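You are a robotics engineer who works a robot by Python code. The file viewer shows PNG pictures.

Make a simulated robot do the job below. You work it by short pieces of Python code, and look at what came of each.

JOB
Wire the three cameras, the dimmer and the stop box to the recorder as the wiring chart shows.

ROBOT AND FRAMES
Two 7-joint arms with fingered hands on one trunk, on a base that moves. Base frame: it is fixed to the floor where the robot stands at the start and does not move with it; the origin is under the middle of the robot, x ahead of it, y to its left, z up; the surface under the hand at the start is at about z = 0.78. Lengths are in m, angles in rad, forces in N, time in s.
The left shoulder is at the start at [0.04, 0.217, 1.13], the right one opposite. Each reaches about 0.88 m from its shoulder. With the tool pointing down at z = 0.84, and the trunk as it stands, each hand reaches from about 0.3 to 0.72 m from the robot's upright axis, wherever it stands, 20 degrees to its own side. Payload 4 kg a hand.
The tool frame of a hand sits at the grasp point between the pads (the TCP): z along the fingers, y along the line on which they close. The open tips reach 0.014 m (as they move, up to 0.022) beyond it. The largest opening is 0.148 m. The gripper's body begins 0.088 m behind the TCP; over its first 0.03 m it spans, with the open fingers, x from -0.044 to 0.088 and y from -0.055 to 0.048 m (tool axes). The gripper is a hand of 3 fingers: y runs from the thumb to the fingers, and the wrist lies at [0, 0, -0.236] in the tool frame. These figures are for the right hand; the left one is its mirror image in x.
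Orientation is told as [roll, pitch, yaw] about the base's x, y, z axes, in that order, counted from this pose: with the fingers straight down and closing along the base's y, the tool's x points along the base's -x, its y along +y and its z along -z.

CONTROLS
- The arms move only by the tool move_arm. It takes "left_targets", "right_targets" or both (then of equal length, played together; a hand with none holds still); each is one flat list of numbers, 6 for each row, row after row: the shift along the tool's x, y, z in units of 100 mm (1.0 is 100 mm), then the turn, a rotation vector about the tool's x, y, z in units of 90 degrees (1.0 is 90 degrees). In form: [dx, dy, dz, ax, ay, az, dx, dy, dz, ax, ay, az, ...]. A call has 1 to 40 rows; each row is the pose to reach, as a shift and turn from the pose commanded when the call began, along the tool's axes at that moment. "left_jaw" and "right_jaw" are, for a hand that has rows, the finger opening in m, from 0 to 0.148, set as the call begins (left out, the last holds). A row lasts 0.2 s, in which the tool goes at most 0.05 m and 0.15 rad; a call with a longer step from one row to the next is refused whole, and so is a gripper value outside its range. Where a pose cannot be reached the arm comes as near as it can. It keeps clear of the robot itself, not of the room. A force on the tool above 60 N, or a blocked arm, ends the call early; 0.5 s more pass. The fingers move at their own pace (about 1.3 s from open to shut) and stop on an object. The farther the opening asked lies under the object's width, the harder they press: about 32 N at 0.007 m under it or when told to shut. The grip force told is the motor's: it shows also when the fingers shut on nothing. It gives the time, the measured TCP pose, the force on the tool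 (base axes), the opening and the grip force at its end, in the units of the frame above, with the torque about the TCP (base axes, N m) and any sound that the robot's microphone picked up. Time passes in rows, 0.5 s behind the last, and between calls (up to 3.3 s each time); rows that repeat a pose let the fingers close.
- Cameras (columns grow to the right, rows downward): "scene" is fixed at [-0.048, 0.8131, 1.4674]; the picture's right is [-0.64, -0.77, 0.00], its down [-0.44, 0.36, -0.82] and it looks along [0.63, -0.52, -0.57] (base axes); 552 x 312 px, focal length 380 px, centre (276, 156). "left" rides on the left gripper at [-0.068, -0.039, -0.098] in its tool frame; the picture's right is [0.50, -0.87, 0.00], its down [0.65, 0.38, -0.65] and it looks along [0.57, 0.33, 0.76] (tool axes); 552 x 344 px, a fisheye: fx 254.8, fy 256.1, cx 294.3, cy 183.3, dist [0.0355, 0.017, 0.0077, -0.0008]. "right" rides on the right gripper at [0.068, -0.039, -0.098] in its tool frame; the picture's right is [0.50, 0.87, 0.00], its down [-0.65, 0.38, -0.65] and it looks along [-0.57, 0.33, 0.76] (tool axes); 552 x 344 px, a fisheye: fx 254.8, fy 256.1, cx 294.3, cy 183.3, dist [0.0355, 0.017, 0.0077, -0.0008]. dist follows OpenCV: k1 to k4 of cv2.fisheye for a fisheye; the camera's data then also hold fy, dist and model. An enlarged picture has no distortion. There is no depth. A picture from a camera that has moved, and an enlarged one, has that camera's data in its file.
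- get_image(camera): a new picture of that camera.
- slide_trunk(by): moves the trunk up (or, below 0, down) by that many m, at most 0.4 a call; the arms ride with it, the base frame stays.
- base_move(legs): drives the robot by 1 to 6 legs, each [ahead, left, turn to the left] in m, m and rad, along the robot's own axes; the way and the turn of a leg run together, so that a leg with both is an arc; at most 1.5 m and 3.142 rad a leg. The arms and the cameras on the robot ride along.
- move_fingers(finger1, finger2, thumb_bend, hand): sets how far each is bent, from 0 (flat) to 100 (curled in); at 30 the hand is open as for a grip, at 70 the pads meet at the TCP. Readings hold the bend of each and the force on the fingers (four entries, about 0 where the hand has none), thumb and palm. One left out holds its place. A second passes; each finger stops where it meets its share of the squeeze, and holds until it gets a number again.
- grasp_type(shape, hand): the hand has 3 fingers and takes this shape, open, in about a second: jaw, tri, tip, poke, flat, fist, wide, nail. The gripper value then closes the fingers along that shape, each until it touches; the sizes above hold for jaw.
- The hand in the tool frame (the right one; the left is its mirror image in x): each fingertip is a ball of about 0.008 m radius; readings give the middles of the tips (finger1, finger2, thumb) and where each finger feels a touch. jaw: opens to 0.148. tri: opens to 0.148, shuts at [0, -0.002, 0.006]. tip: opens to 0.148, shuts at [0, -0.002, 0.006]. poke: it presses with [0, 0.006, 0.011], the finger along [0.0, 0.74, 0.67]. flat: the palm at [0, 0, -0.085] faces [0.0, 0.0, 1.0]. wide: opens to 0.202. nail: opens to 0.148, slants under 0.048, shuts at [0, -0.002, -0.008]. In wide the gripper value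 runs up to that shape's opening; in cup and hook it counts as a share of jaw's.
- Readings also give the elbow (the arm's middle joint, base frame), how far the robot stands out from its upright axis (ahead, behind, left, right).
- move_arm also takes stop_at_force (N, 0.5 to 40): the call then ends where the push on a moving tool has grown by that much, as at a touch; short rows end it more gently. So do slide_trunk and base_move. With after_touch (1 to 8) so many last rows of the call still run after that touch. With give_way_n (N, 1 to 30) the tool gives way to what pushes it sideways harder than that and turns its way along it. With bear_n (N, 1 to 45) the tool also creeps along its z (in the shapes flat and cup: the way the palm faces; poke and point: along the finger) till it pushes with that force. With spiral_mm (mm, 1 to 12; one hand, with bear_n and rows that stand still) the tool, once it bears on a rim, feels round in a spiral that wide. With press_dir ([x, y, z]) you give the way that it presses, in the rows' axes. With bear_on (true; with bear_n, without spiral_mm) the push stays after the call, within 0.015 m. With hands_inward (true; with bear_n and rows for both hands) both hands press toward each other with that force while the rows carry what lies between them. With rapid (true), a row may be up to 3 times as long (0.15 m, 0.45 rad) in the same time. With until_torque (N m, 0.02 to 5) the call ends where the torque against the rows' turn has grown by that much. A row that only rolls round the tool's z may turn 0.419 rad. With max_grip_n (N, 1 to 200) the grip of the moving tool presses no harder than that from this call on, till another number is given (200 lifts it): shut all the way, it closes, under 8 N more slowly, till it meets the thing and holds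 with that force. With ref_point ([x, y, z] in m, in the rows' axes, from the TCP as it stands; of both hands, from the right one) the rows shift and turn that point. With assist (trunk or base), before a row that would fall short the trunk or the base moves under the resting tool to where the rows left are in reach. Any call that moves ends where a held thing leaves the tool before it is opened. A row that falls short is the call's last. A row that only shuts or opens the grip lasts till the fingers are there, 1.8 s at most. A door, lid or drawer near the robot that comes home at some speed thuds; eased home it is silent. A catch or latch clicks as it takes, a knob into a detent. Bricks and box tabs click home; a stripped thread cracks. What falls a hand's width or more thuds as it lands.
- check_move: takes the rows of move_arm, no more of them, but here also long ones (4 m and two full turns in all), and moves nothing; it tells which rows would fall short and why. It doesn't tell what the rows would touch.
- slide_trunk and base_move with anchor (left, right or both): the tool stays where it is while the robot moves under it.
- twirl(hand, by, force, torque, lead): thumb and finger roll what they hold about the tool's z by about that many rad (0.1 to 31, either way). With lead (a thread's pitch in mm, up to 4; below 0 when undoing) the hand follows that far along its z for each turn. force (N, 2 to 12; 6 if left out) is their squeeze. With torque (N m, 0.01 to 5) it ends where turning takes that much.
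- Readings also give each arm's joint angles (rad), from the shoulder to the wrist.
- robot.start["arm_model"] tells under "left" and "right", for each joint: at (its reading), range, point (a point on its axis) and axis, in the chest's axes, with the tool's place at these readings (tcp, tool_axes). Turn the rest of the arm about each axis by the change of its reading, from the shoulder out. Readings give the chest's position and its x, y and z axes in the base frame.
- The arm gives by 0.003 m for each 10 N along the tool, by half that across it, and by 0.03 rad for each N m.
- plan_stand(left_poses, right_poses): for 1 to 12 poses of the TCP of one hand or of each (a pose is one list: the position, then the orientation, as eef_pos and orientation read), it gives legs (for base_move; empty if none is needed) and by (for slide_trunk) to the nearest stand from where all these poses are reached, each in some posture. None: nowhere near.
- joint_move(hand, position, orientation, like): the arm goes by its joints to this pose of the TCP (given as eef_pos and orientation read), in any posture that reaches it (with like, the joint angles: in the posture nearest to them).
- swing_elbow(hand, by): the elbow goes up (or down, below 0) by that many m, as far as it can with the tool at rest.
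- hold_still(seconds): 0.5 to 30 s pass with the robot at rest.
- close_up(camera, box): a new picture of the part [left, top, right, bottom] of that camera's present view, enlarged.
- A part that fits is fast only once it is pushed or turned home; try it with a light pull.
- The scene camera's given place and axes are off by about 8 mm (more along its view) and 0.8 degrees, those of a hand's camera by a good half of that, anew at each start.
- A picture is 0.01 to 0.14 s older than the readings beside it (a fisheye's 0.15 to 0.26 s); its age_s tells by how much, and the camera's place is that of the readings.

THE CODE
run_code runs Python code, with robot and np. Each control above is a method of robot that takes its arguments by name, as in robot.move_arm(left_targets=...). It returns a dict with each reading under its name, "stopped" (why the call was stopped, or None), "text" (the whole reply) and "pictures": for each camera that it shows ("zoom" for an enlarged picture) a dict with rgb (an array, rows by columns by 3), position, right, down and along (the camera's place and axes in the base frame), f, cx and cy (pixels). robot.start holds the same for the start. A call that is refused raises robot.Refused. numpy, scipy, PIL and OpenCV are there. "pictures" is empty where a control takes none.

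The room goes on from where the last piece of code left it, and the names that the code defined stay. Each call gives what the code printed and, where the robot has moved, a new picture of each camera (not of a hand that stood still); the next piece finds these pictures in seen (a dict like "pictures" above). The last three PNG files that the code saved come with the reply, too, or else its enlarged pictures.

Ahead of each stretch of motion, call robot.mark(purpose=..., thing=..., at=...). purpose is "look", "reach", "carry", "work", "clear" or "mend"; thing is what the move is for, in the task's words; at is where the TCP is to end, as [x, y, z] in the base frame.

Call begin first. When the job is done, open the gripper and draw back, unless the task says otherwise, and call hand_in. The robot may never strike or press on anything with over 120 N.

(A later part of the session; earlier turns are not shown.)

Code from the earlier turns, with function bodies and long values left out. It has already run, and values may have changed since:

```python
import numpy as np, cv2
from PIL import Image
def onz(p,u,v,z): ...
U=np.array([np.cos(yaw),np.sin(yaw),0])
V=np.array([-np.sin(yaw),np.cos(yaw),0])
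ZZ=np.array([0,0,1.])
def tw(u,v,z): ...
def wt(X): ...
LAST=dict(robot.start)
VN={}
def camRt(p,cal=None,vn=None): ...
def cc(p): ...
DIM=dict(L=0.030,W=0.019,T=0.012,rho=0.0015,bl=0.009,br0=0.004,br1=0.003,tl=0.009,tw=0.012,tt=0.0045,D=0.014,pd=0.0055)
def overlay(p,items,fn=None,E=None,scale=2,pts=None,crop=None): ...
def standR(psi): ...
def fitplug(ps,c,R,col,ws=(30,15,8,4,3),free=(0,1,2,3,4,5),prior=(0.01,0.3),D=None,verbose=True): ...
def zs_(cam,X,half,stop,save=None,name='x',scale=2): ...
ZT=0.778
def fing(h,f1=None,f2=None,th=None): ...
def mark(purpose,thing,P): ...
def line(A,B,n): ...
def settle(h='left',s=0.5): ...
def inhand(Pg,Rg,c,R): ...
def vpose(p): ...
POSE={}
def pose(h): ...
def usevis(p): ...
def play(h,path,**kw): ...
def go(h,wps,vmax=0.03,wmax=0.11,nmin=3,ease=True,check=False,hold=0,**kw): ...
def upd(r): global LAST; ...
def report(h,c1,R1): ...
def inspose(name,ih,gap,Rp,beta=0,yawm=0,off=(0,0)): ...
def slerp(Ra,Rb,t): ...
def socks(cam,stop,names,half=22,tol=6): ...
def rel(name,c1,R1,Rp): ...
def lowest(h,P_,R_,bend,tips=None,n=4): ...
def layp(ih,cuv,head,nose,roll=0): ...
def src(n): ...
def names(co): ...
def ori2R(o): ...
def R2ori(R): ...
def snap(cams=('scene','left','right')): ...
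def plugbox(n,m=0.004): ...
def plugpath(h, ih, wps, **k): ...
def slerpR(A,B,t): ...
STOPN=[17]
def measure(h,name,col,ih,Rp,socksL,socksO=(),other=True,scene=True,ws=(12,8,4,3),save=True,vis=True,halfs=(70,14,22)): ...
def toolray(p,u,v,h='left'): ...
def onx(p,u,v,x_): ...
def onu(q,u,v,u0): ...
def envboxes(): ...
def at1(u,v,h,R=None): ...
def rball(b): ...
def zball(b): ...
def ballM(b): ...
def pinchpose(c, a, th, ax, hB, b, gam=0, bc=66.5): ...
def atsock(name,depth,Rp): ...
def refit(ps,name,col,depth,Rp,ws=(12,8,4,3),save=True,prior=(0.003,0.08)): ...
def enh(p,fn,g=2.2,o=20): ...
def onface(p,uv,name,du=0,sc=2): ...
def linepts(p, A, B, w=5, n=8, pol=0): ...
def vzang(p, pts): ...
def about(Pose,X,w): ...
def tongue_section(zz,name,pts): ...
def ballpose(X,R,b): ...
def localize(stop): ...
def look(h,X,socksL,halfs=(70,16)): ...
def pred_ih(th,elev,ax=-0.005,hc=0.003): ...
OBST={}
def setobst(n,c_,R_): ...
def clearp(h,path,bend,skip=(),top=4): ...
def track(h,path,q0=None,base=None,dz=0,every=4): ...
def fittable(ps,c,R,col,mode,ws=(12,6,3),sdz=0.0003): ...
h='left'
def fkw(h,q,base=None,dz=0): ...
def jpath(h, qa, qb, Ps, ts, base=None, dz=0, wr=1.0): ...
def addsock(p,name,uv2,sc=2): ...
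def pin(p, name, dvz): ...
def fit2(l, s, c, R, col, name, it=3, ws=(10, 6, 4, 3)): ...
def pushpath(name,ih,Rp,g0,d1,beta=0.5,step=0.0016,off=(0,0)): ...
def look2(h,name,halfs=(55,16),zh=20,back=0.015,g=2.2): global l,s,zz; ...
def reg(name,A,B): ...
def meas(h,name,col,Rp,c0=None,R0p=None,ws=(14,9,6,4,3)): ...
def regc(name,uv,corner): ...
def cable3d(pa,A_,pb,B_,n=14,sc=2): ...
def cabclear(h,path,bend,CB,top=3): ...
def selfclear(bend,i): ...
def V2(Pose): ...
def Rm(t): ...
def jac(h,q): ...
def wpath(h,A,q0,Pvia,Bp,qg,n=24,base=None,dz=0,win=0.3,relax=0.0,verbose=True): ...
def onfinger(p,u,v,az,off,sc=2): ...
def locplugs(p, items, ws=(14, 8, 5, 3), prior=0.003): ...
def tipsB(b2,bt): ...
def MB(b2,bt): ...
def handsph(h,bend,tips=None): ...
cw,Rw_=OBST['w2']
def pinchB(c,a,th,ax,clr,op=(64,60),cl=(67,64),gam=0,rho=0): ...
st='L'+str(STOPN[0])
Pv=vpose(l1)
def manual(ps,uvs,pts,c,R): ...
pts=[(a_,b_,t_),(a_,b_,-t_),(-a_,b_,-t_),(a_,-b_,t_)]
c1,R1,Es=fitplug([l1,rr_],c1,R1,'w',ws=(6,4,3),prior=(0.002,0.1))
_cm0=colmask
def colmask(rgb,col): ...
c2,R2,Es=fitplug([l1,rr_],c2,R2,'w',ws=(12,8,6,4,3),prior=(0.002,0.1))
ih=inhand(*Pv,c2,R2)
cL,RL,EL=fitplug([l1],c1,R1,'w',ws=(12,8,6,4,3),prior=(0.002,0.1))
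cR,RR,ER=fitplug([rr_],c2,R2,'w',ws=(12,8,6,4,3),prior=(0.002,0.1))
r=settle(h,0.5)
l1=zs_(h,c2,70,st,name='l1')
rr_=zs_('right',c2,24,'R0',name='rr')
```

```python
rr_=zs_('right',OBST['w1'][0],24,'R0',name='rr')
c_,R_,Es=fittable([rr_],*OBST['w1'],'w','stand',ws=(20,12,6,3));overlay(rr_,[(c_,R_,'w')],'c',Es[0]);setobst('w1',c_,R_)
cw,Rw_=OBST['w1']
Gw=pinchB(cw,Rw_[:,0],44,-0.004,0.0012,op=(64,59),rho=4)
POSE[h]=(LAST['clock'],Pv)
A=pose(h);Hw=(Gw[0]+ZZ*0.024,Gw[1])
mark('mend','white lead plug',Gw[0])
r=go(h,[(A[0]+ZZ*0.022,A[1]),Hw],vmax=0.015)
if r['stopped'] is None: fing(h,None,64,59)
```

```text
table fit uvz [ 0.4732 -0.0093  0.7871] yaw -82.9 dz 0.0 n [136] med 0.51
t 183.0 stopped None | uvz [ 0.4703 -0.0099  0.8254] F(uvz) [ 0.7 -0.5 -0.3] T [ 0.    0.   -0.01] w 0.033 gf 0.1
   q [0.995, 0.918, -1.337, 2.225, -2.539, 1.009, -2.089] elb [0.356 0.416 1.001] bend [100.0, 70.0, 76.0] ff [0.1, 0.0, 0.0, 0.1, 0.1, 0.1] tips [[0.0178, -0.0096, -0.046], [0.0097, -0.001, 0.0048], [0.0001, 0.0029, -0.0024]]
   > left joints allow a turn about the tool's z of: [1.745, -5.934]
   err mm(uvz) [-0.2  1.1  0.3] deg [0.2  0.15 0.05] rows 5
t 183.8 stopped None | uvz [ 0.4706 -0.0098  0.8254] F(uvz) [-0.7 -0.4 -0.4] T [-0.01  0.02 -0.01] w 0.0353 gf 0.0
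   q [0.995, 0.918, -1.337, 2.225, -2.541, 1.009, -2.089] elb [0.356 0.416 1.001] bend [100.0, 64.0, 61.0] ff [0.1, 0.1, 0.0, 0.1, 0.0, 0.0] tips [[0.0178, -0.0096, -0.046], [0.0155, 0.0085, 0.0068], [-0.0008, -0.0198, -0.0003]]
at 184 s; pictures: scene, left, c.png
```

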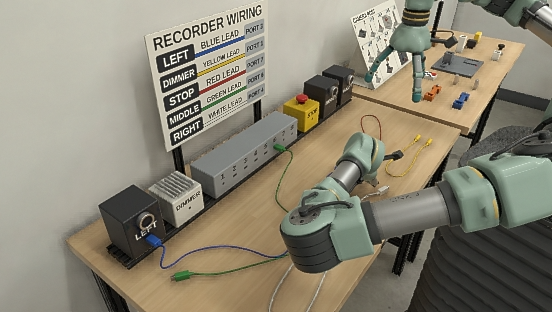

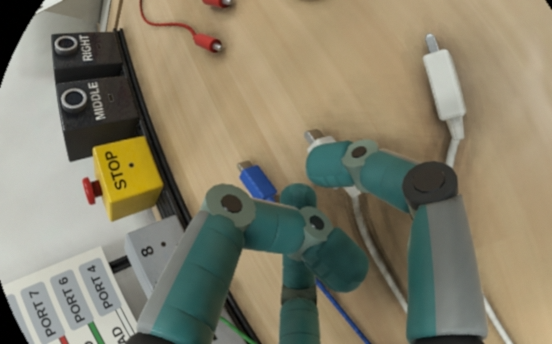

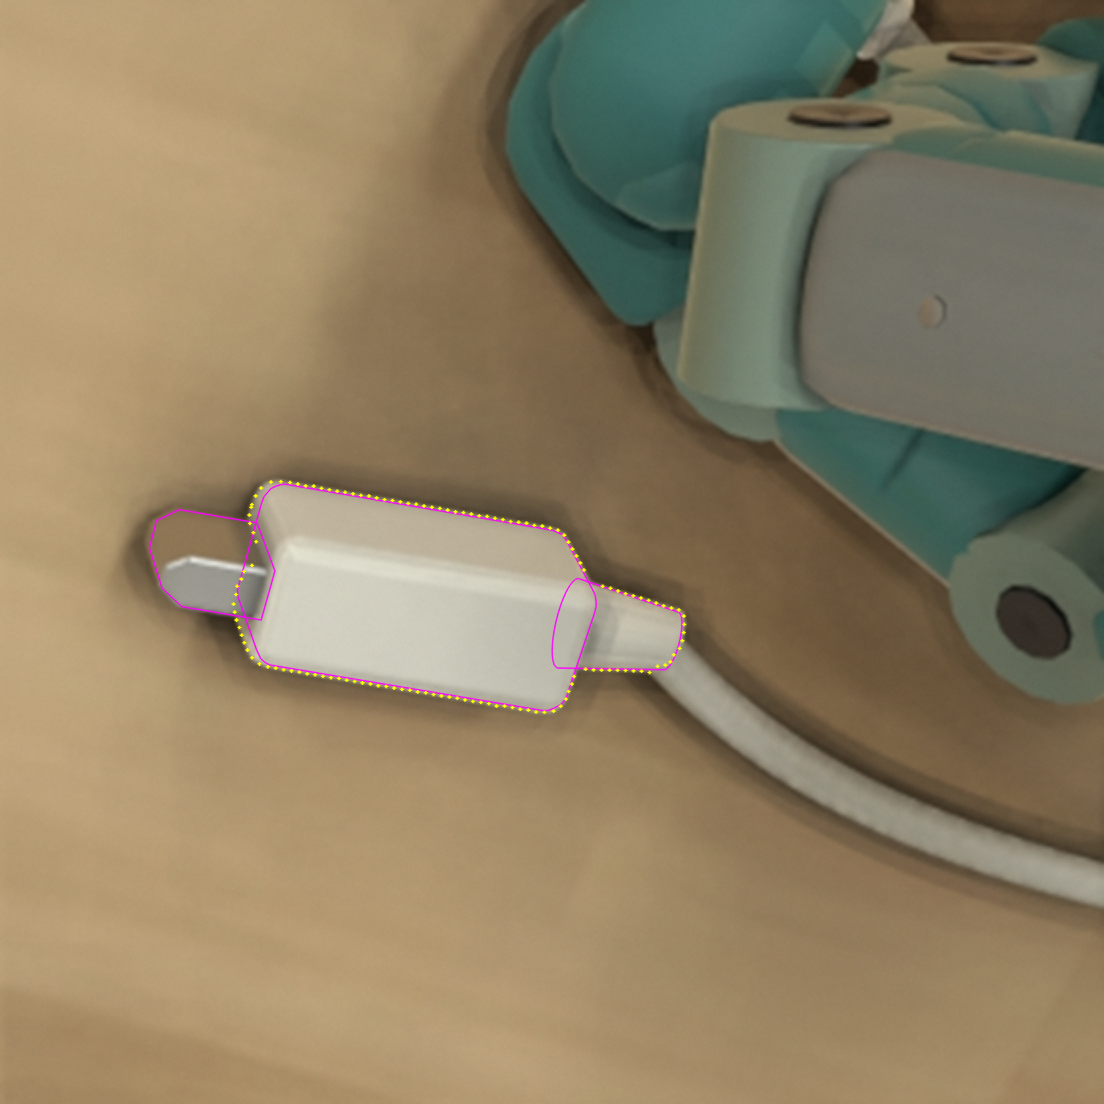

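```python
prev=st;STOPN[0]+=1;st='L'+str(STOPN[0]);VN[st]=VN[prev].copy();snap()
l1=zs_(h,(OBST['w1'][0]+OBST['b2'][0])/2,70,st,name='l1')
cb=OBST['b2'][0].copy();cb[2]=ZT+0.0004+DIM['W']/2;setobst('b2',cb,OBST['b2'][1])
items=[(*OBST['w1'],'w'),(*OBST['b2'],'b')]
E=locplugs(l1,items);overlay(l1,items,'a',E);print('vis',wt(vpose(l1)[0]),'cmd',wt(pose(h)[0]))
l2=zs_(h,tw(0.42,-0.03,ZT),50,st,name='l2');overlay(l2,[],'b')
```

```text
cam shift [-3.03 -0.83  0.76] med 0.81 [74, 89]
vis [ 0.4703 -0.0068  0.8244] cmd [ 0.4728 -0.0079  0.8232]
at 184 s; pictures: a.png, b.png
```

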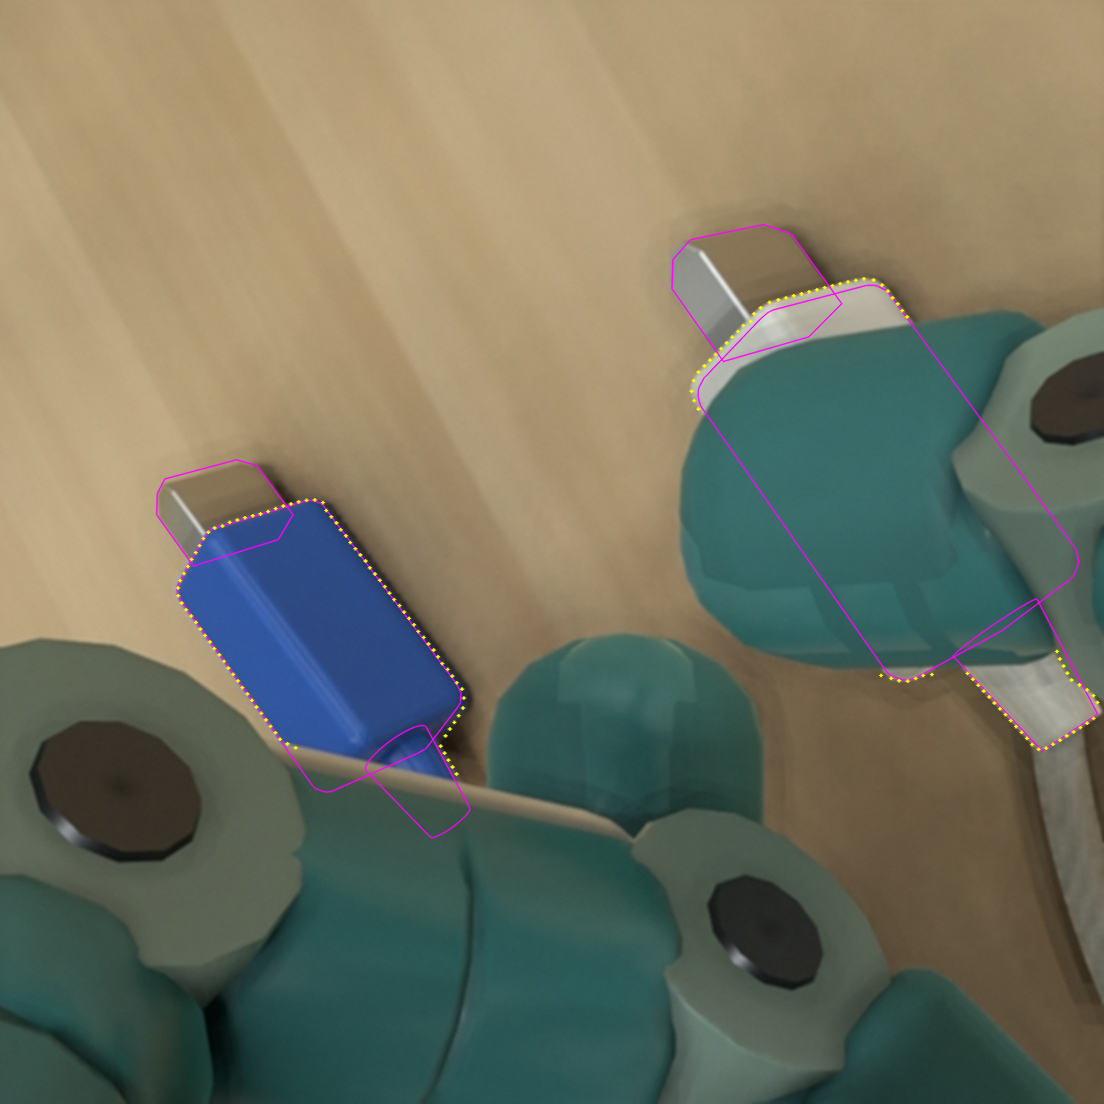

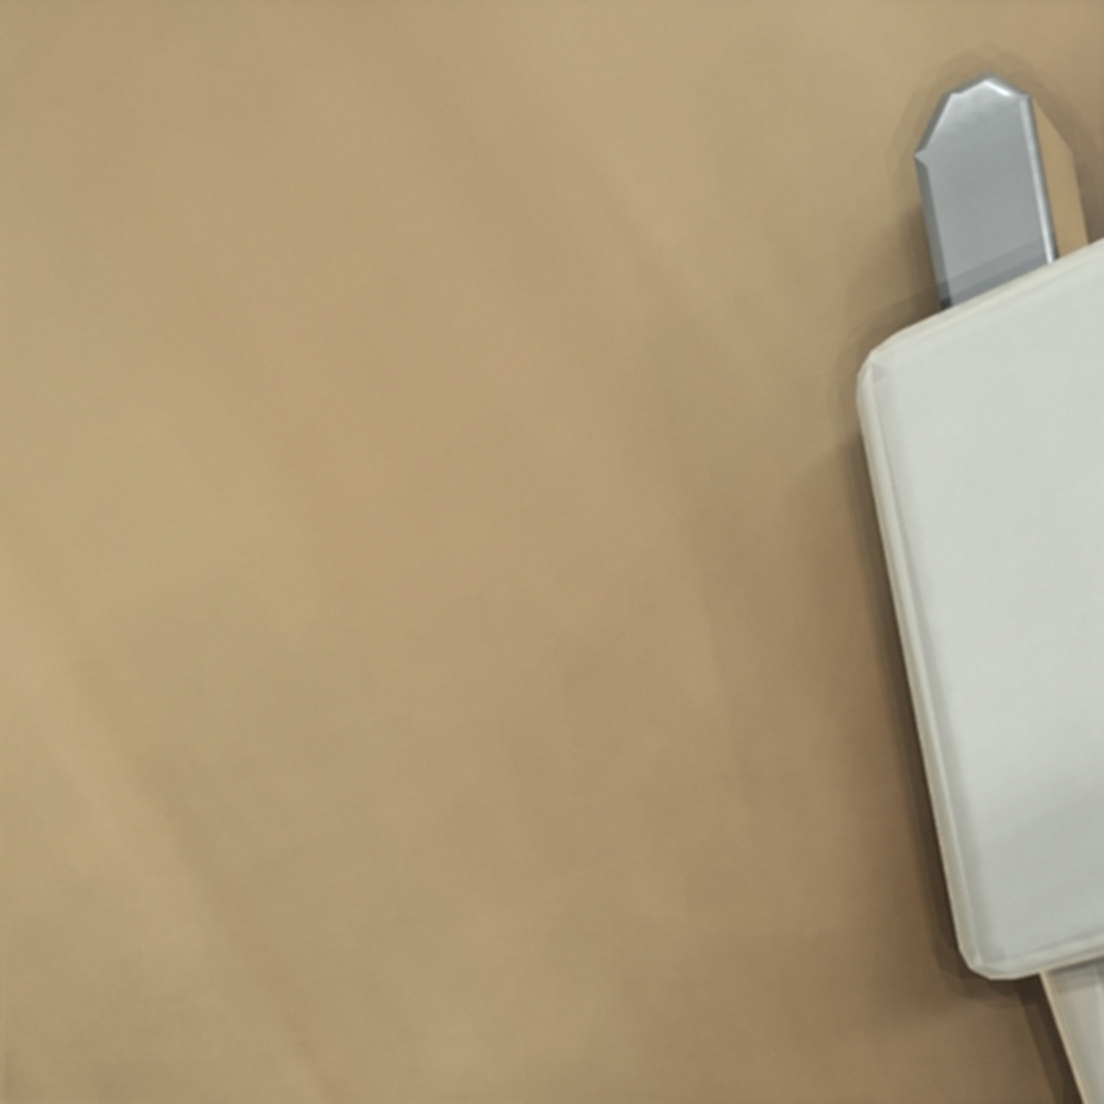

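```python
E=locplugs(l1,items[:1],ws=(5,3),prior=0.0005)
pf=cc(l2);X1=onz(pf,870/2,370/2,ZT+0.0165);X2=onz(pf,985/2,970/2,ZT+0.0165);a_=(X1-X2)/np.linalg.norm(X1-X2)
c0=(X1+X2)/2+np.cross(a_,ZZ)*0.005;c0[2]=ZT+0.0087
l2=zs_(h,c0,60,st,name='l2');rr_=zs_('right',c0,26,'R0',name='rr')
c_,R_,Es=fittable([l2,rr_],c0,standR(np.arctan2(a_[1],a_[0])),'w','stand',ws=(30,16,8,4));setobst('w2',c_,R_)
overlay(l2,[(c_,R_,'w')],'b',Es[0]);overlay(rr_,[(c_,R_,'w')],'c',Es[1])
usevis(l1)
Gw=pinchB(cw,Rw_[:,0],44,-0.005,0.0008,op=(64,59.5),rho=3)
clearp(h,line(pose(h),Gw,4),[100,64,59.5],top=3)
```

```text
cam shift [ 1.44  0.08 -2.3 ] med 0.37 [77]
  table fit uvz [ 0.3975 -0.0095  0.7871] yaw -108.2 dz -0.0 n [189, 55] med 0.21
  visual-read tcp mm [ 1.2  3.1 -3.3] [-0.18  0.09 -0.02]
   plugs mm: [('w1', 3.0, 'f2ball', 2), ('w2', 7.7, 'thpip', 3), ('b2', 38.7, 'f2dist', 3)]
   clearance mm: [('table', np.float64(0.8), 'thdist', 3), ('rec', np.float64(210.5), 'f2pip', 3), ('rail', np.float64(216.6), 'f2pip', 3)]
at 184 s; pictures: b.png, c.png
```

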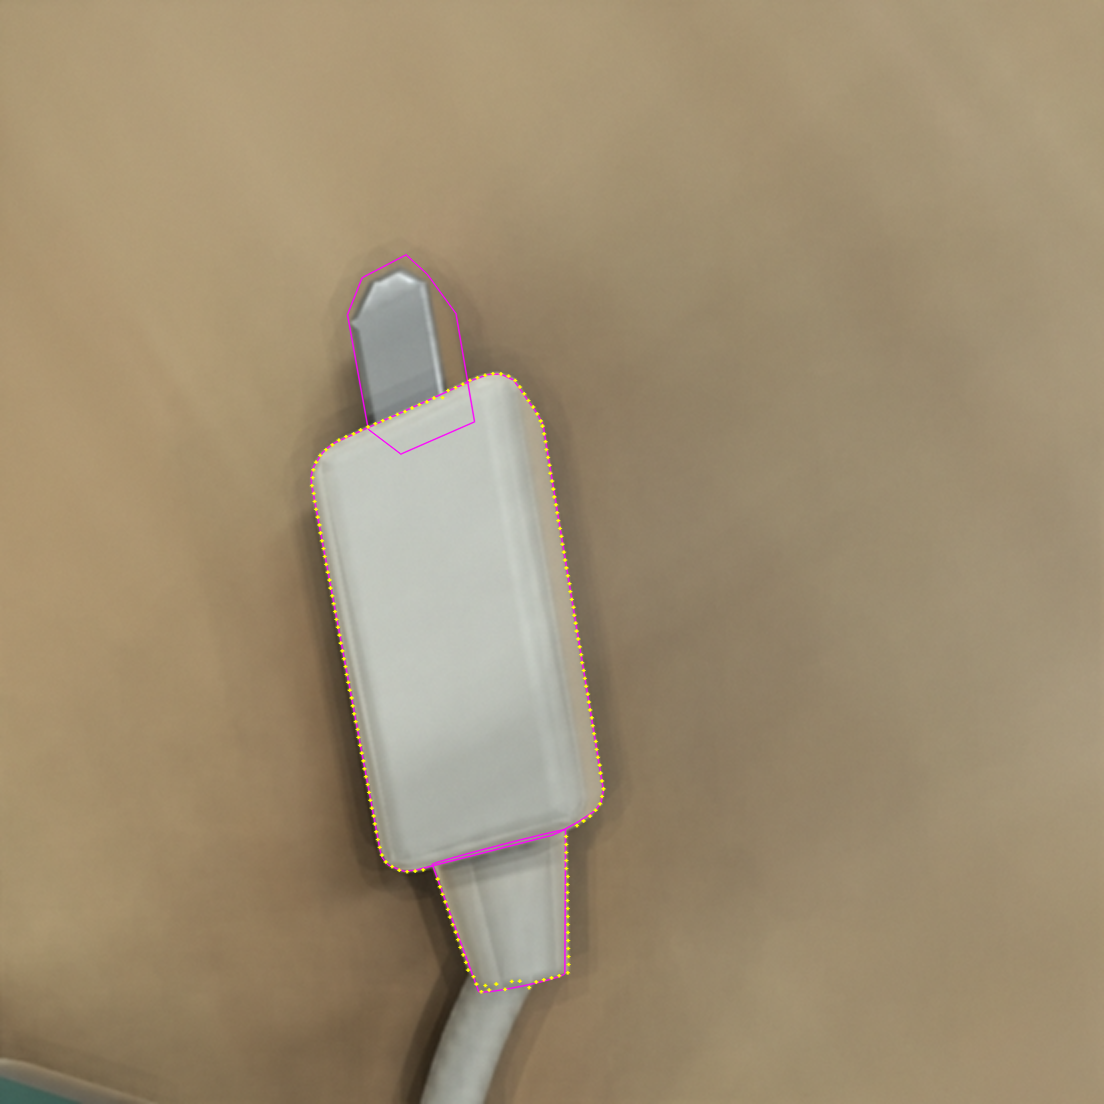

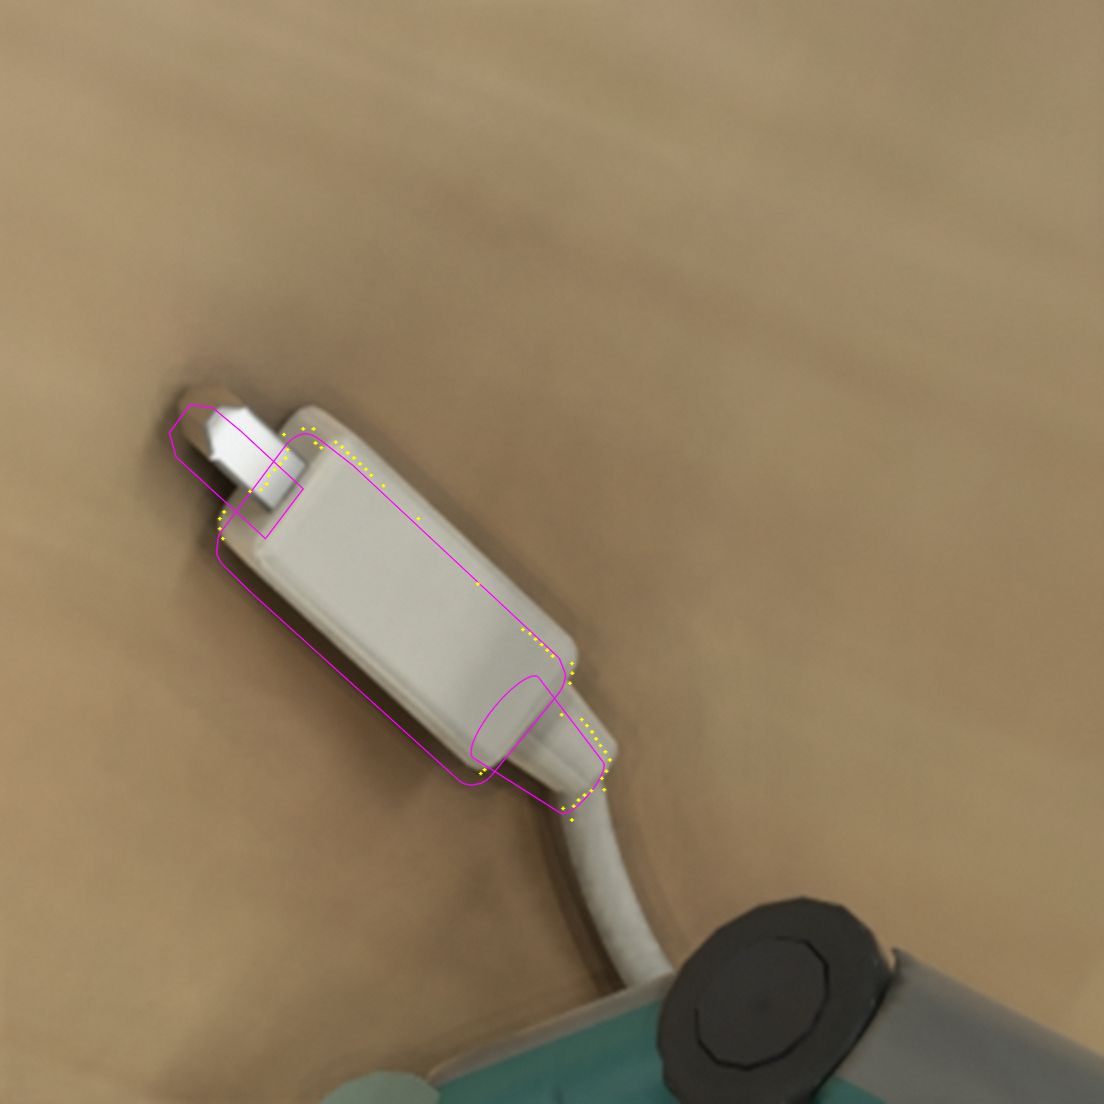

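```python
def slide(p,X,lam):
    o,C=camRt(p);d=X-o;d/=np.linalg.norm(d);VN[p['stop']][:3]+=C.T@d*lam
slide(l1,cw,-0.0022);usevis(l1)
c_,R_,Es=fittable([rr_],*OBST['w2'],'w','stand',ws=(20,8,4));setobst('w2',c_,R_)
c_,R_,Es=fittable([l2],*OBST['w2'],'w','stand',ws=(20,8,4))
Gw=pinchB(cw,Rw_[:,0],44,-0.005,0.0008,op=(64,59.5),rho=3)
mark('reach','white lead plug',Gw[0])
r=go(h,[(Gw[0]+ZZ*0.016,Gw[1]),Gw],vmax=0.009,hold=1)
prev=st;STOPN[0]+=1;st='L'+str(STOPN[0]);VN[st]=VN[prev].copy();snap()
l1=zs_(h,(OBST['w1'][0]*2+OBST['b2'][0])/3,85,st,name='l1')
E=locplugs(l1,items[:1],prior=0.0012);overlay(l1,items,'a',E)
Pv=vpose(l1);print('vis',wt(Pv[0]),'target',wt(Gw[0]))
print([ (Rw_.T@(Pv[0]+Pv[1]@np.array(t)-cw)*1000).round(1) for t in LAST['left_fingertips'][1:]+list(tipsB(67,64))]);lowest(h,*Pv,[100,64,59.5])
rr_=zs_('right',cw,30,'R0',name='rr');overlay(rr_,items,'c')
```

```text
visual-read tcp mm [-0.1  3.3 -1.5] [-0.18  0.09 -0.02]
  table fit uvz [ 0.396  -0.0092  0.7871] yaw -108.8 dz 0.0 n [139] med 0.34
  table fit uvz [ 0.3964 -0.0096  0.7872] yaw -108.3 dz 0.1 n [186] med 0.31
t 185.0 stopped None | uvz [ 0.4715 -0.0116  0.8005] F(uvz) [-0.2  0.3 -0.1] T [-0.04 -0.01  0.01] w 0.0357 gf 0.1
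   q [0.937, 0.906, -1.347, 2.187, -2.592, 0.953, -2.091] elb [0.35  0.416 0.987] bend [100.0, 64.0, 61.0] ff [0.0, 0.0, 0.1, 0.1, 0.0, 0.1] tips [[0.0178, -0.0096, -0.046], [0.0172, 0.0084, 0.0065], [0.0003, -0.0215, 0.0]]
   > left joints allow a turn about the tool's z of: [1.571, -5.934]
   err mm(uvz) [-1.1 -1.5  0.1] deg [-0.14 -0.17  0.15] rows 5
  cam shift [1.52 1.   0.55] med 0.42 [131]
vis [ 0.4731 -0.0081  0.8013] target [ 0.4725 -0.0069  0.7989]
[array([ -6.9,   3.9, -16.5]), array([-6.1,  4.4, 18.4]), array([ -3.6,   6.6, -12.3]), array([-3.7,  7.8, 11.3])]
   over table mm [(3.1, 'thdist'), (3.6, 'thtip'), (3.9, 'thdip'), (4.1, 'f2tip')]
at 185 s; pictures: scene, left, a.png, c.png
```

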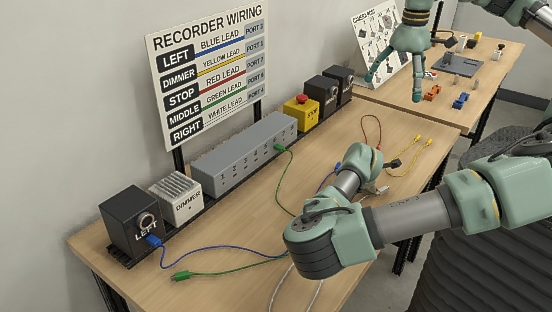

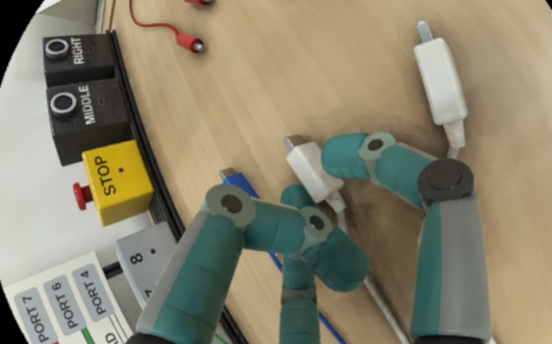

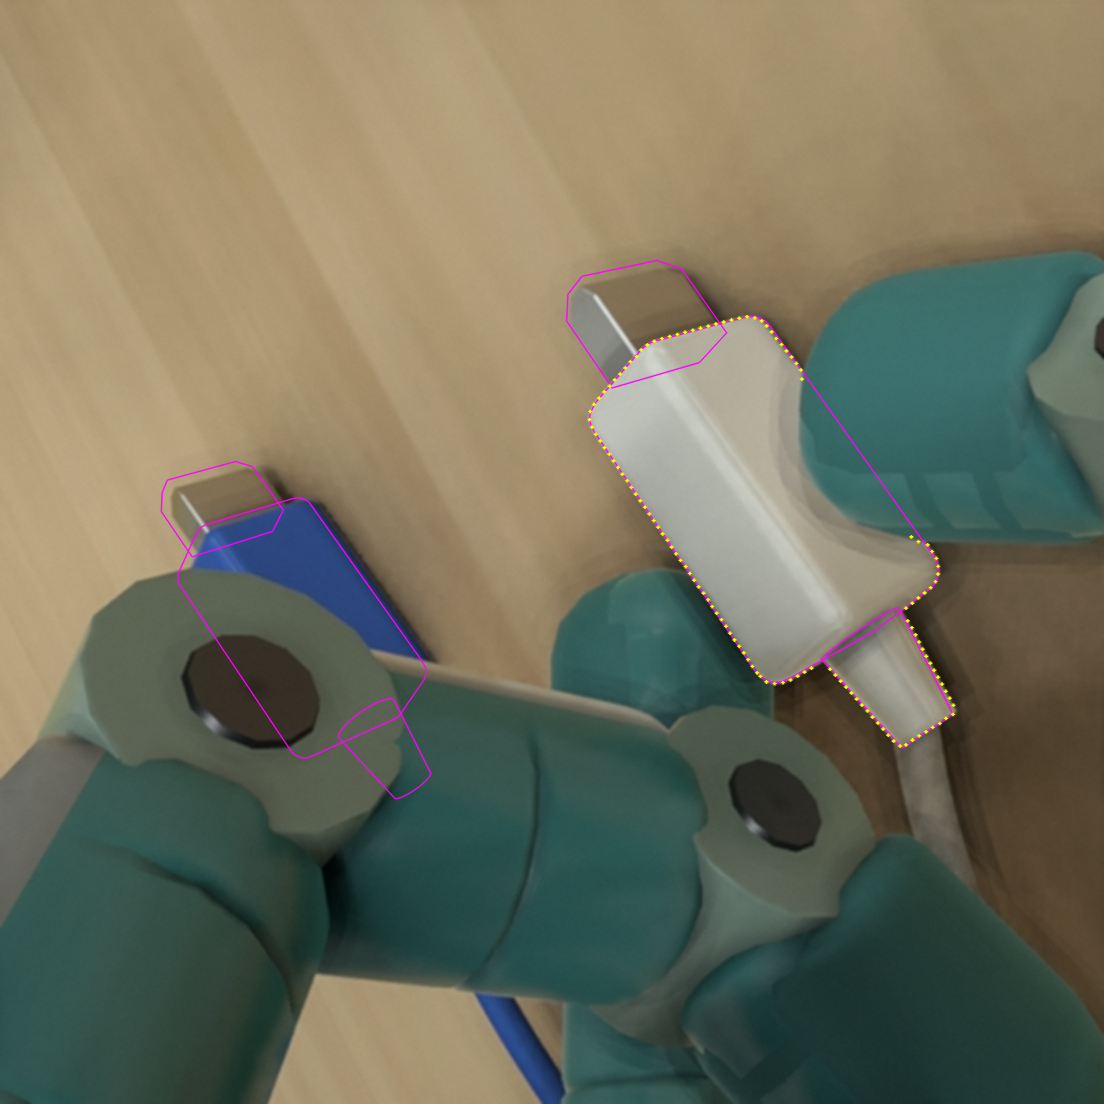

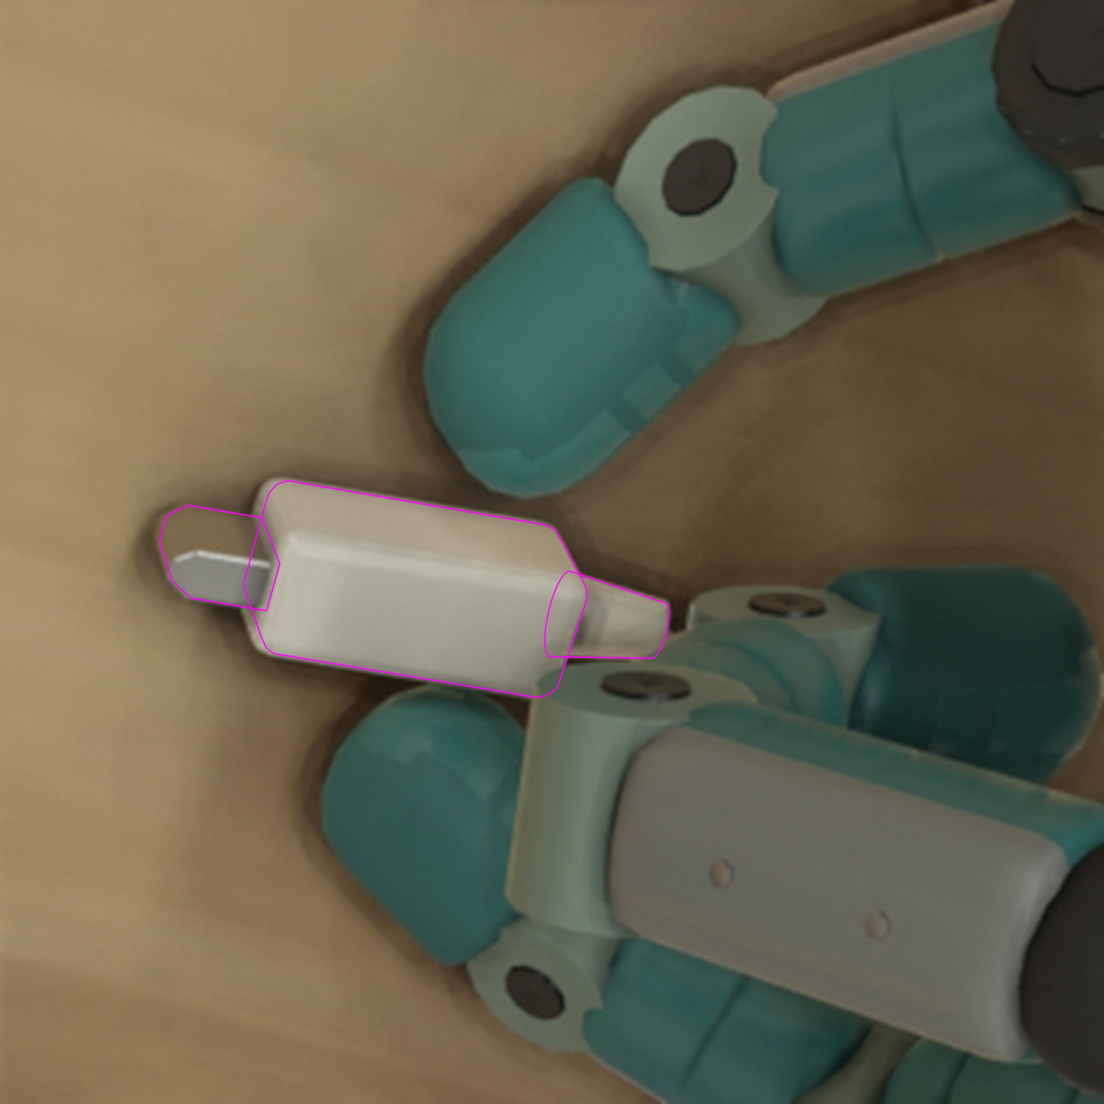

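```python
usevis(l1);A=pose(h)
r=play(h,[(A[0]-ZZ*0.0022+V*0.0006-U*0.0003,A[1])]*2)
fing(h,None,66.5,64.3);print(LAST['left_touch'])
prev=st;STOPN[0]+=1;st='L'+str(STOPN[0]);VN[st]=VN[prev].copy();snap()
l1=zs_(h,(OBST['w1'][0]*2+OBST['b2'][0])/3,85,st,name='l1');overlay(l1,items,'a')
rr_=zs_('right',cw,30,'R0',name='rr');overlay(rr_,items,'c')
```

```text
visual-read tcp mm [1.6 3.5 0.8] [-0.17 -0.06 -0.05]
t 185.7 stopped None | uvz [ 0.4726 -0.0103  0.7996] F(uvz) [-0.   0.4  0.1] T [-0.02 -0.01  0.  ] w 0.0357 gf 0.0
   q [0.934, 0.909, -1.347, 2.183, -2.59, 0.944, -2.094] elb [0.35  0.417 0.988] bend [100.0, 64.0, 61.0] ff [0.0, 0.1, 0.0, 0.0, 0.0, 0.1] tips [[0.0178, -0.0096, -0.046], [0.0172, 0.0084, 0.0065], [0.0003, -0.0215, 0.0]]
   > left joints allow a turn about the tool's z of: [1.571, -5.934]
   err mm(uvz) [1.5 0.8 1.3] deg [-0.06 -0.1  -0.06] rows 2
t 186.9 stopped None | uvz [ 0.4721 -0.0107  0.7996] F(uvz) [ 0.5  0.5 -0.3] T [ 0.03  0.02 -0.01] w 0.0291 gf 4.2
   q [0.932, 0.908, -1.347, 2.183, -2.592, 0.948, -2.093] elb [0.35  0.414 0.986] bend [100.0, 66.0, 63.0] ff [0.1, 4.3, 0.1, 0.1, 4.3, 0.1] tips [[0.0178, -0.0096, -0.046], [0.0124, 0.0088, 0.0058], [-0.0001, -0.0122, -0.0052]]
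[None, [0.0097, 0.0038, 0.0036], [0.0048, -0.007, 0.0032]]
at 187 s; pictures: scene, left, a.png, c.png
```

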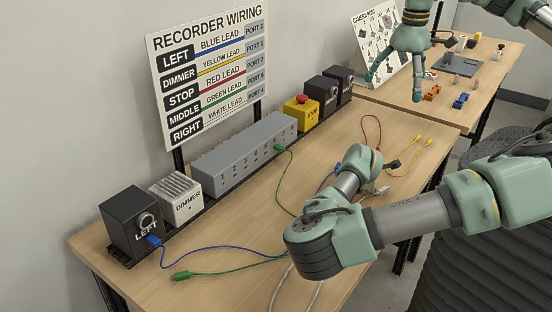

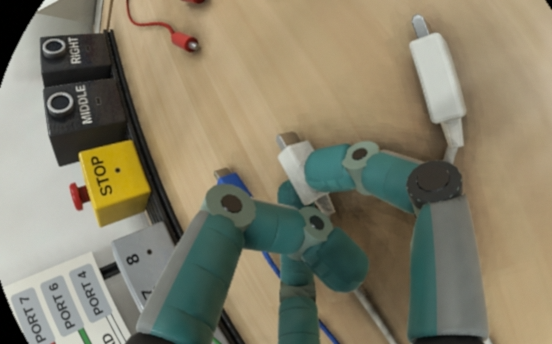

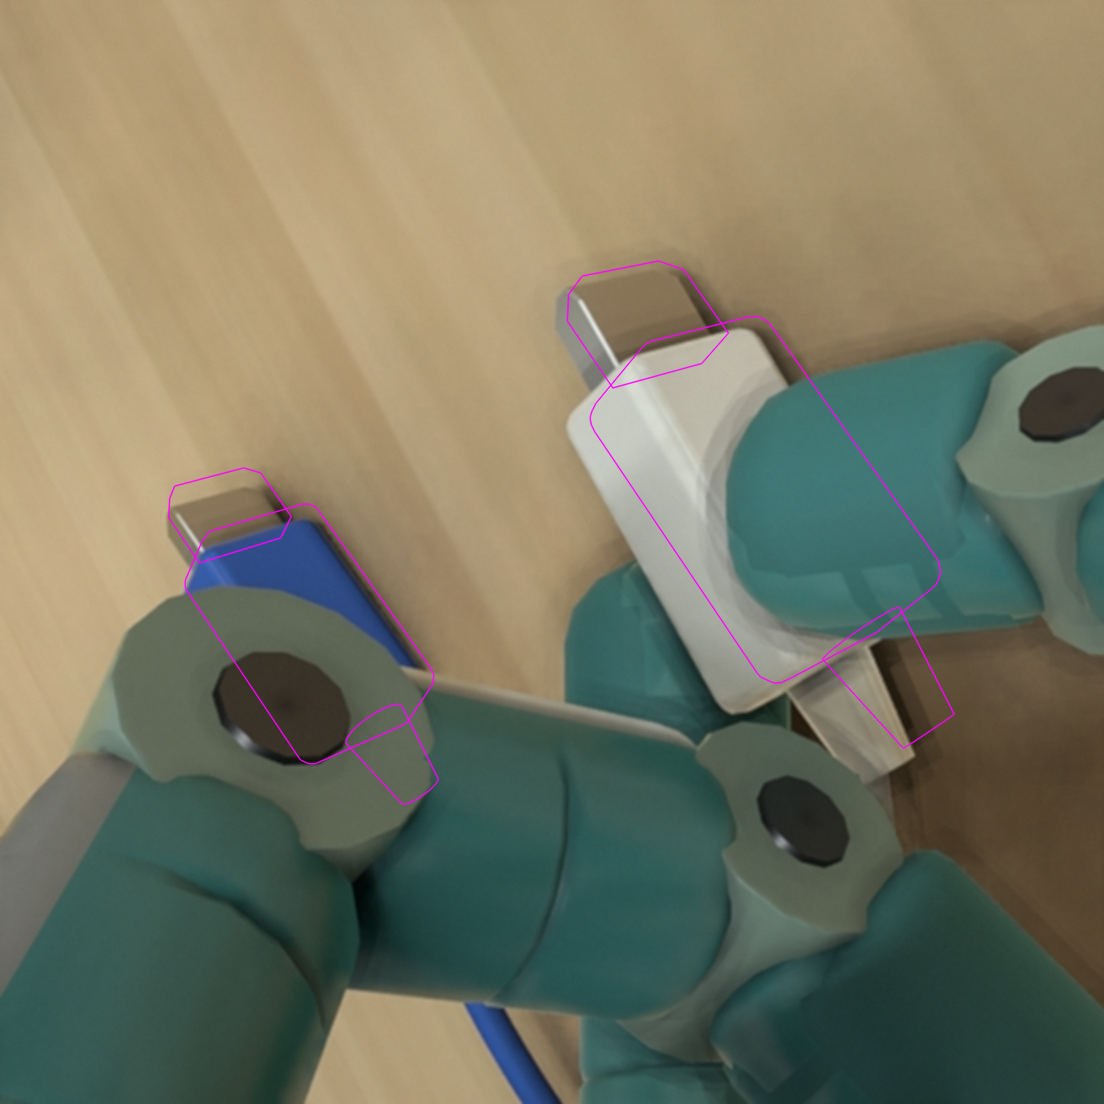

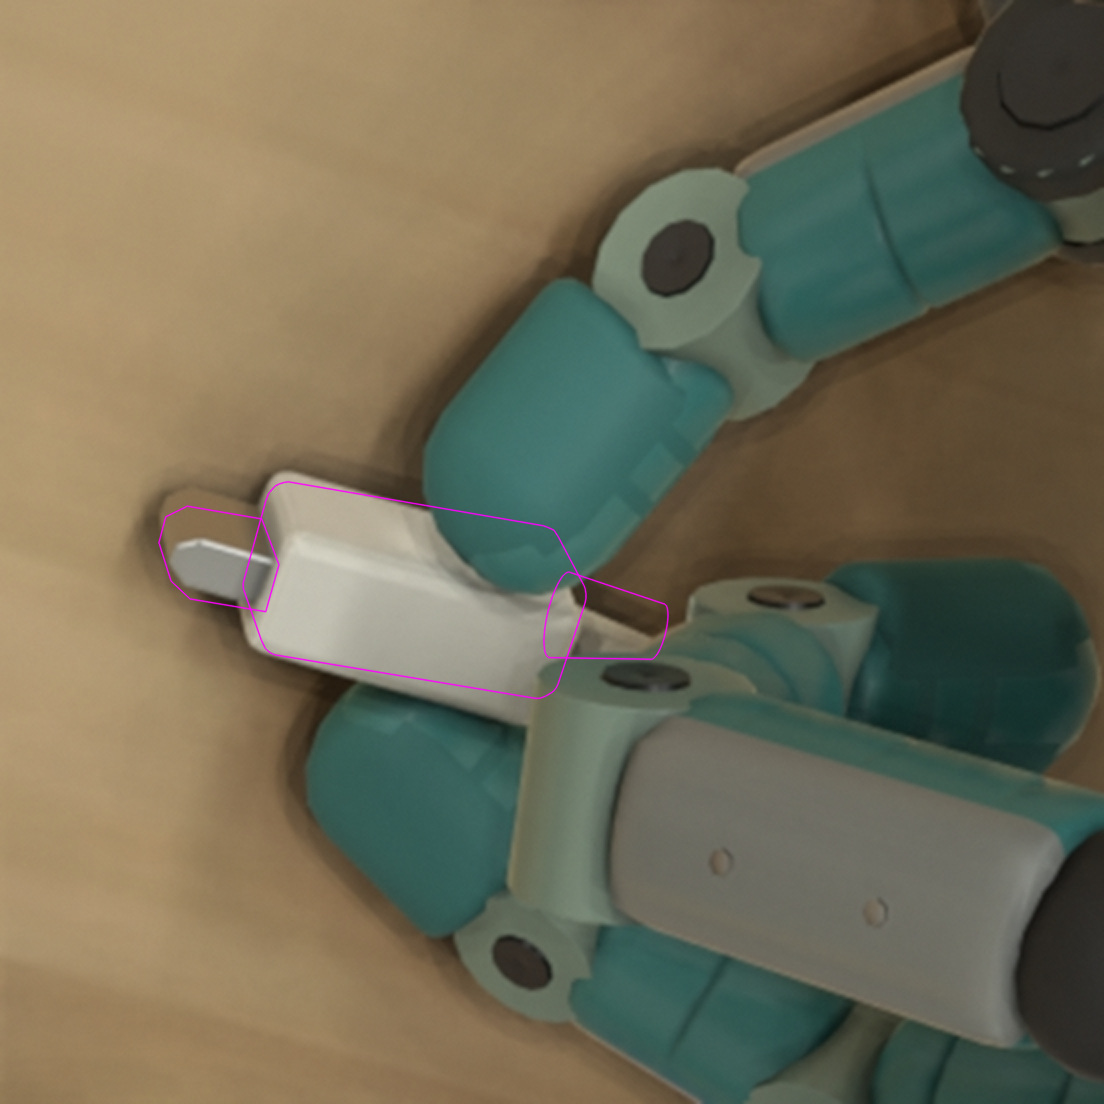

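```python
def inh(Pv,c1,R1):
    ih_=inhand(*Pv,c1,R1);print('  in hand mm',(ih_[0]*1000).round(1),'axis',ih_[1][:,0].round(3),'thick',ih_[1][:,2].round(3))
    print('  touch',[None if t is None else (ih_[1].T@(np.array(t)-ih_[0])*1000).round(1) for t in LAST[h+'_touch']],'tips',[(ih_[1].T@(np.array(t)-ih_[0])*1000).round(1) for t in LAST[h+'_fingertips']]);return ih_
snap();l1=zs_(h,(OBST['w1'][0]*2+OBST['b2'][0])/3,85,st,name='l1');rr_=zs_('right',cw,24,'R0',name='rr');l2=zs_(h,OBST['w2'][0],60,st,name='l2')
locplugs(l2,[(*OBST['w2'],'w')],prior=0.001)
c1,R1,Es=fitplug([l1,rr_],cw,Rw_,'w',ws=(22,14,8,5,3),prior=(0.003,0.15))
overlay(l1,[(c1,R1,'w'),items[1]],'a',Es[0]);overlay(rr_,[(c1,R1,'w')],'c',Es[1]);print(wt(c1),wt(R1[:,0]),wt(R1[:,2]))
Pv=vpose(l1);print(wt(Pv[0]));ih=inh(Pv,c1,R1)
```

```text
cam shift [-1.33 -1.13 -2.57] med 0.74 [233]
  fit n [117, 94] med px 0.41 sd(mm,deg) [0.05 0.07 0.05 0.63 0.35 0.36]
[ 0.4744 -0.0101  0.7862] [ 0.0292 -0.9993 -0.023 ] [-0.994  -0.0314  0.1043]
[ 0.4717 -0.0069  0.7969]
  in hand mm [ 4.5 -2.  10.4] axis [-0.727  0.13   0.674] thick [-0.449 -0.833 -0.324]
  touch [None, array([-7.6,  4.9, -4.9]), array([-5.7,  1.9,  6.4])] tips [array([-48.7,  26.4,  18.6]), array([ -7.4,   4.7, -11. ]), array([-8.5,  7.2, 15.6])]
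at 187 s; pictures: a.png, c.png
```

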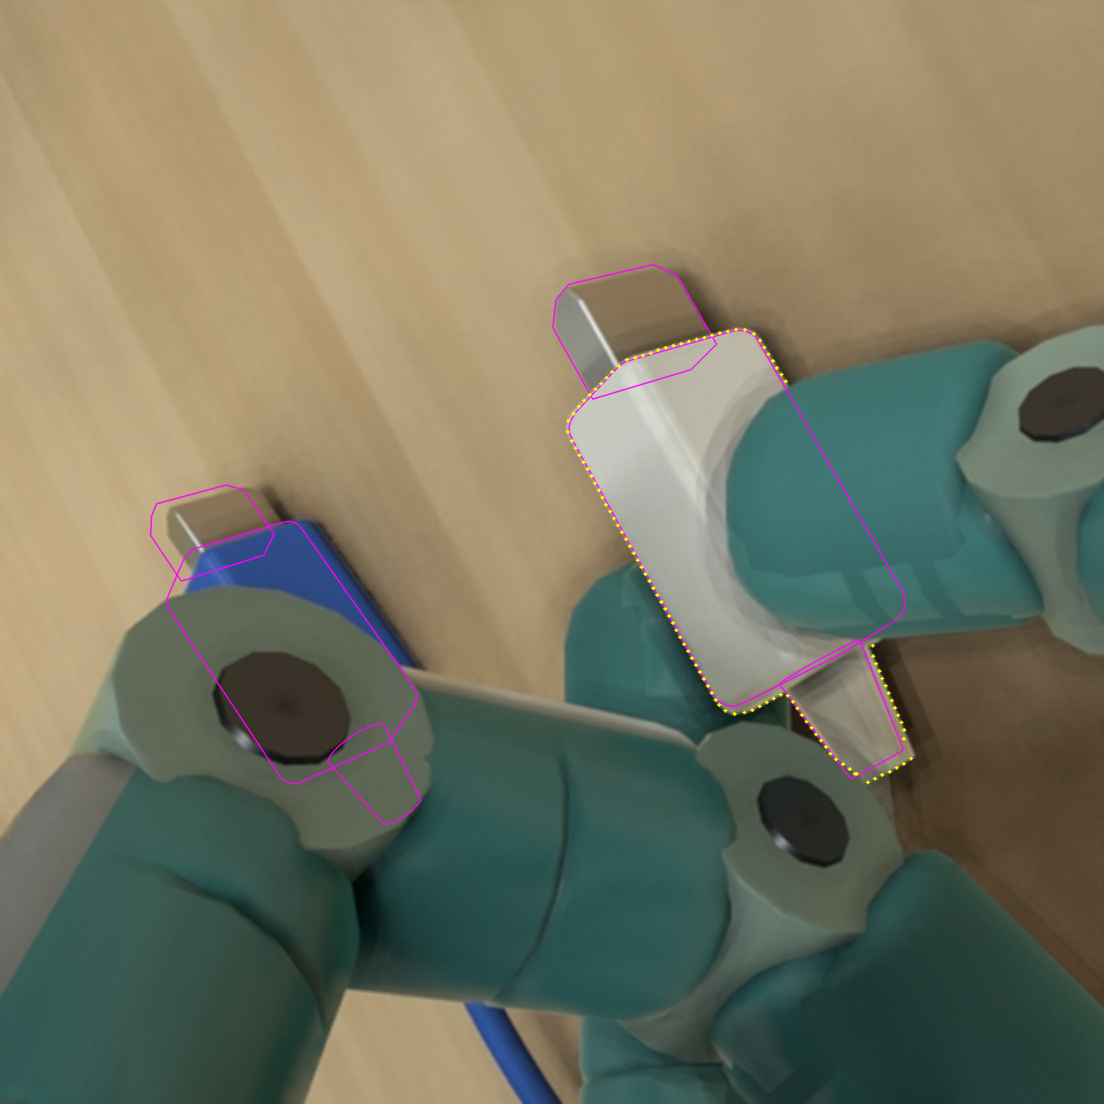

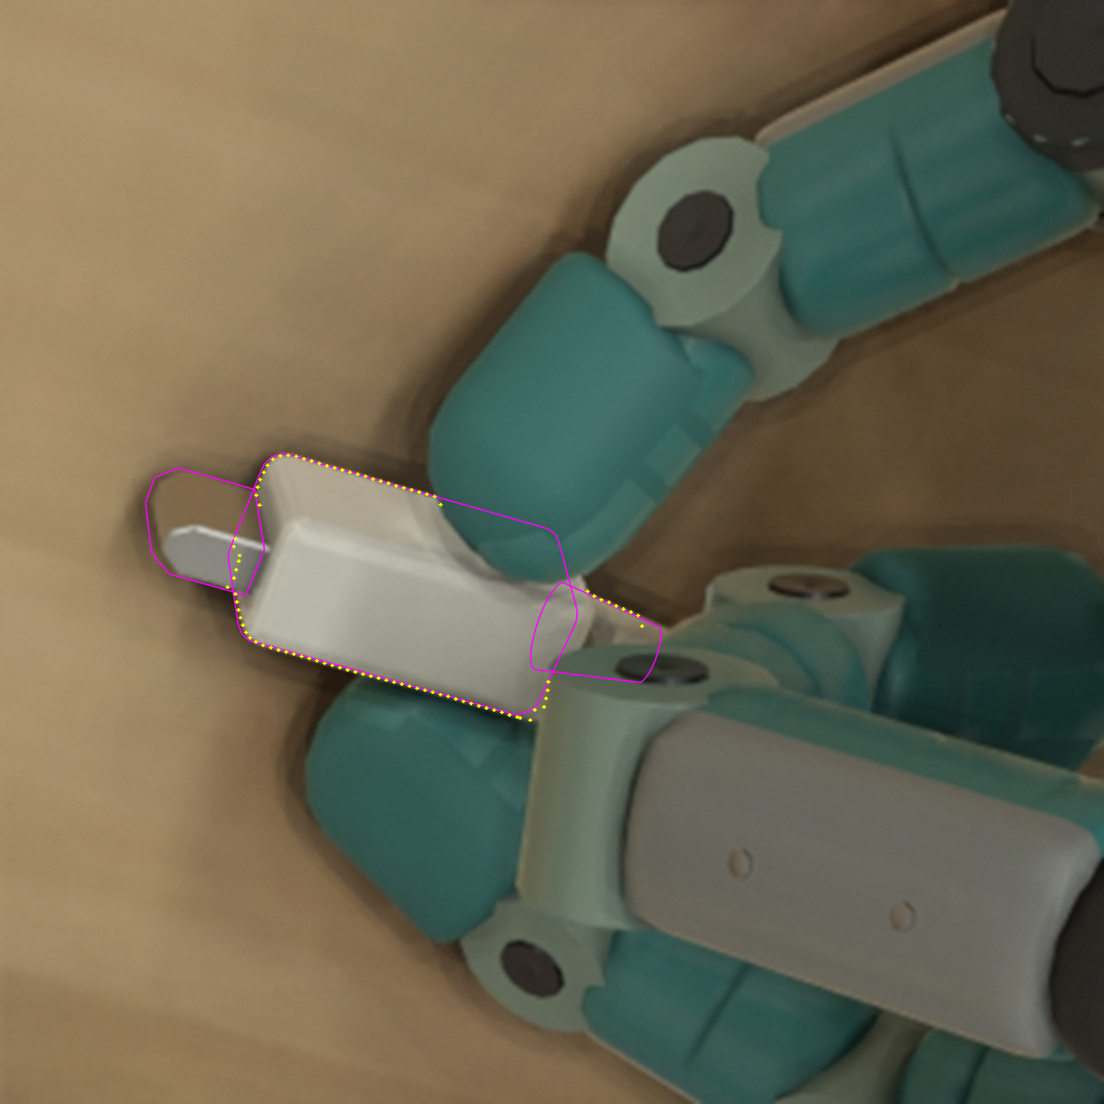

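```python
VN[st]=VN[prev].copy()
fing(h,None,71,None);print(LAST['left_touch'])
snap();l1=zs_(h,c1,70,st,name='l1');rr_=zs_('right',cw,24,'R0',name='rr')
overlay(l1,[(c1,R1,'w')],'a');overlay(rr_,[(c1,R1,'w')],'c')
```

```text
t 187.8 stopped None | uvz [ 0.4727 -0.0106  0.7994] F(uvz) [ 0.3 -1.   0.7] T [0.02 0.04 0.03] w 0.0329 gf 4.0
   q [0.934, 0.908, -1.347, 2.182, -2.59, 0.946, -2.094] elb [0.35  0.414 0.986] bend [100.0, 66.0, 65.0] ff [0.0, 4.0, 0.1, 0.0, 4.0, 0.1] tips [[0.0178, -0.0096, -0.046], [0.01, 0.0093, 0.0087], [-0.0001, -0.0121, -0.0007]]
[None, [0.0083, 0.0037, 0.0068], [0.0041, -0.0076, 0.0048]]
at 188 s; pictures: scene, left, a.png, c.png
```

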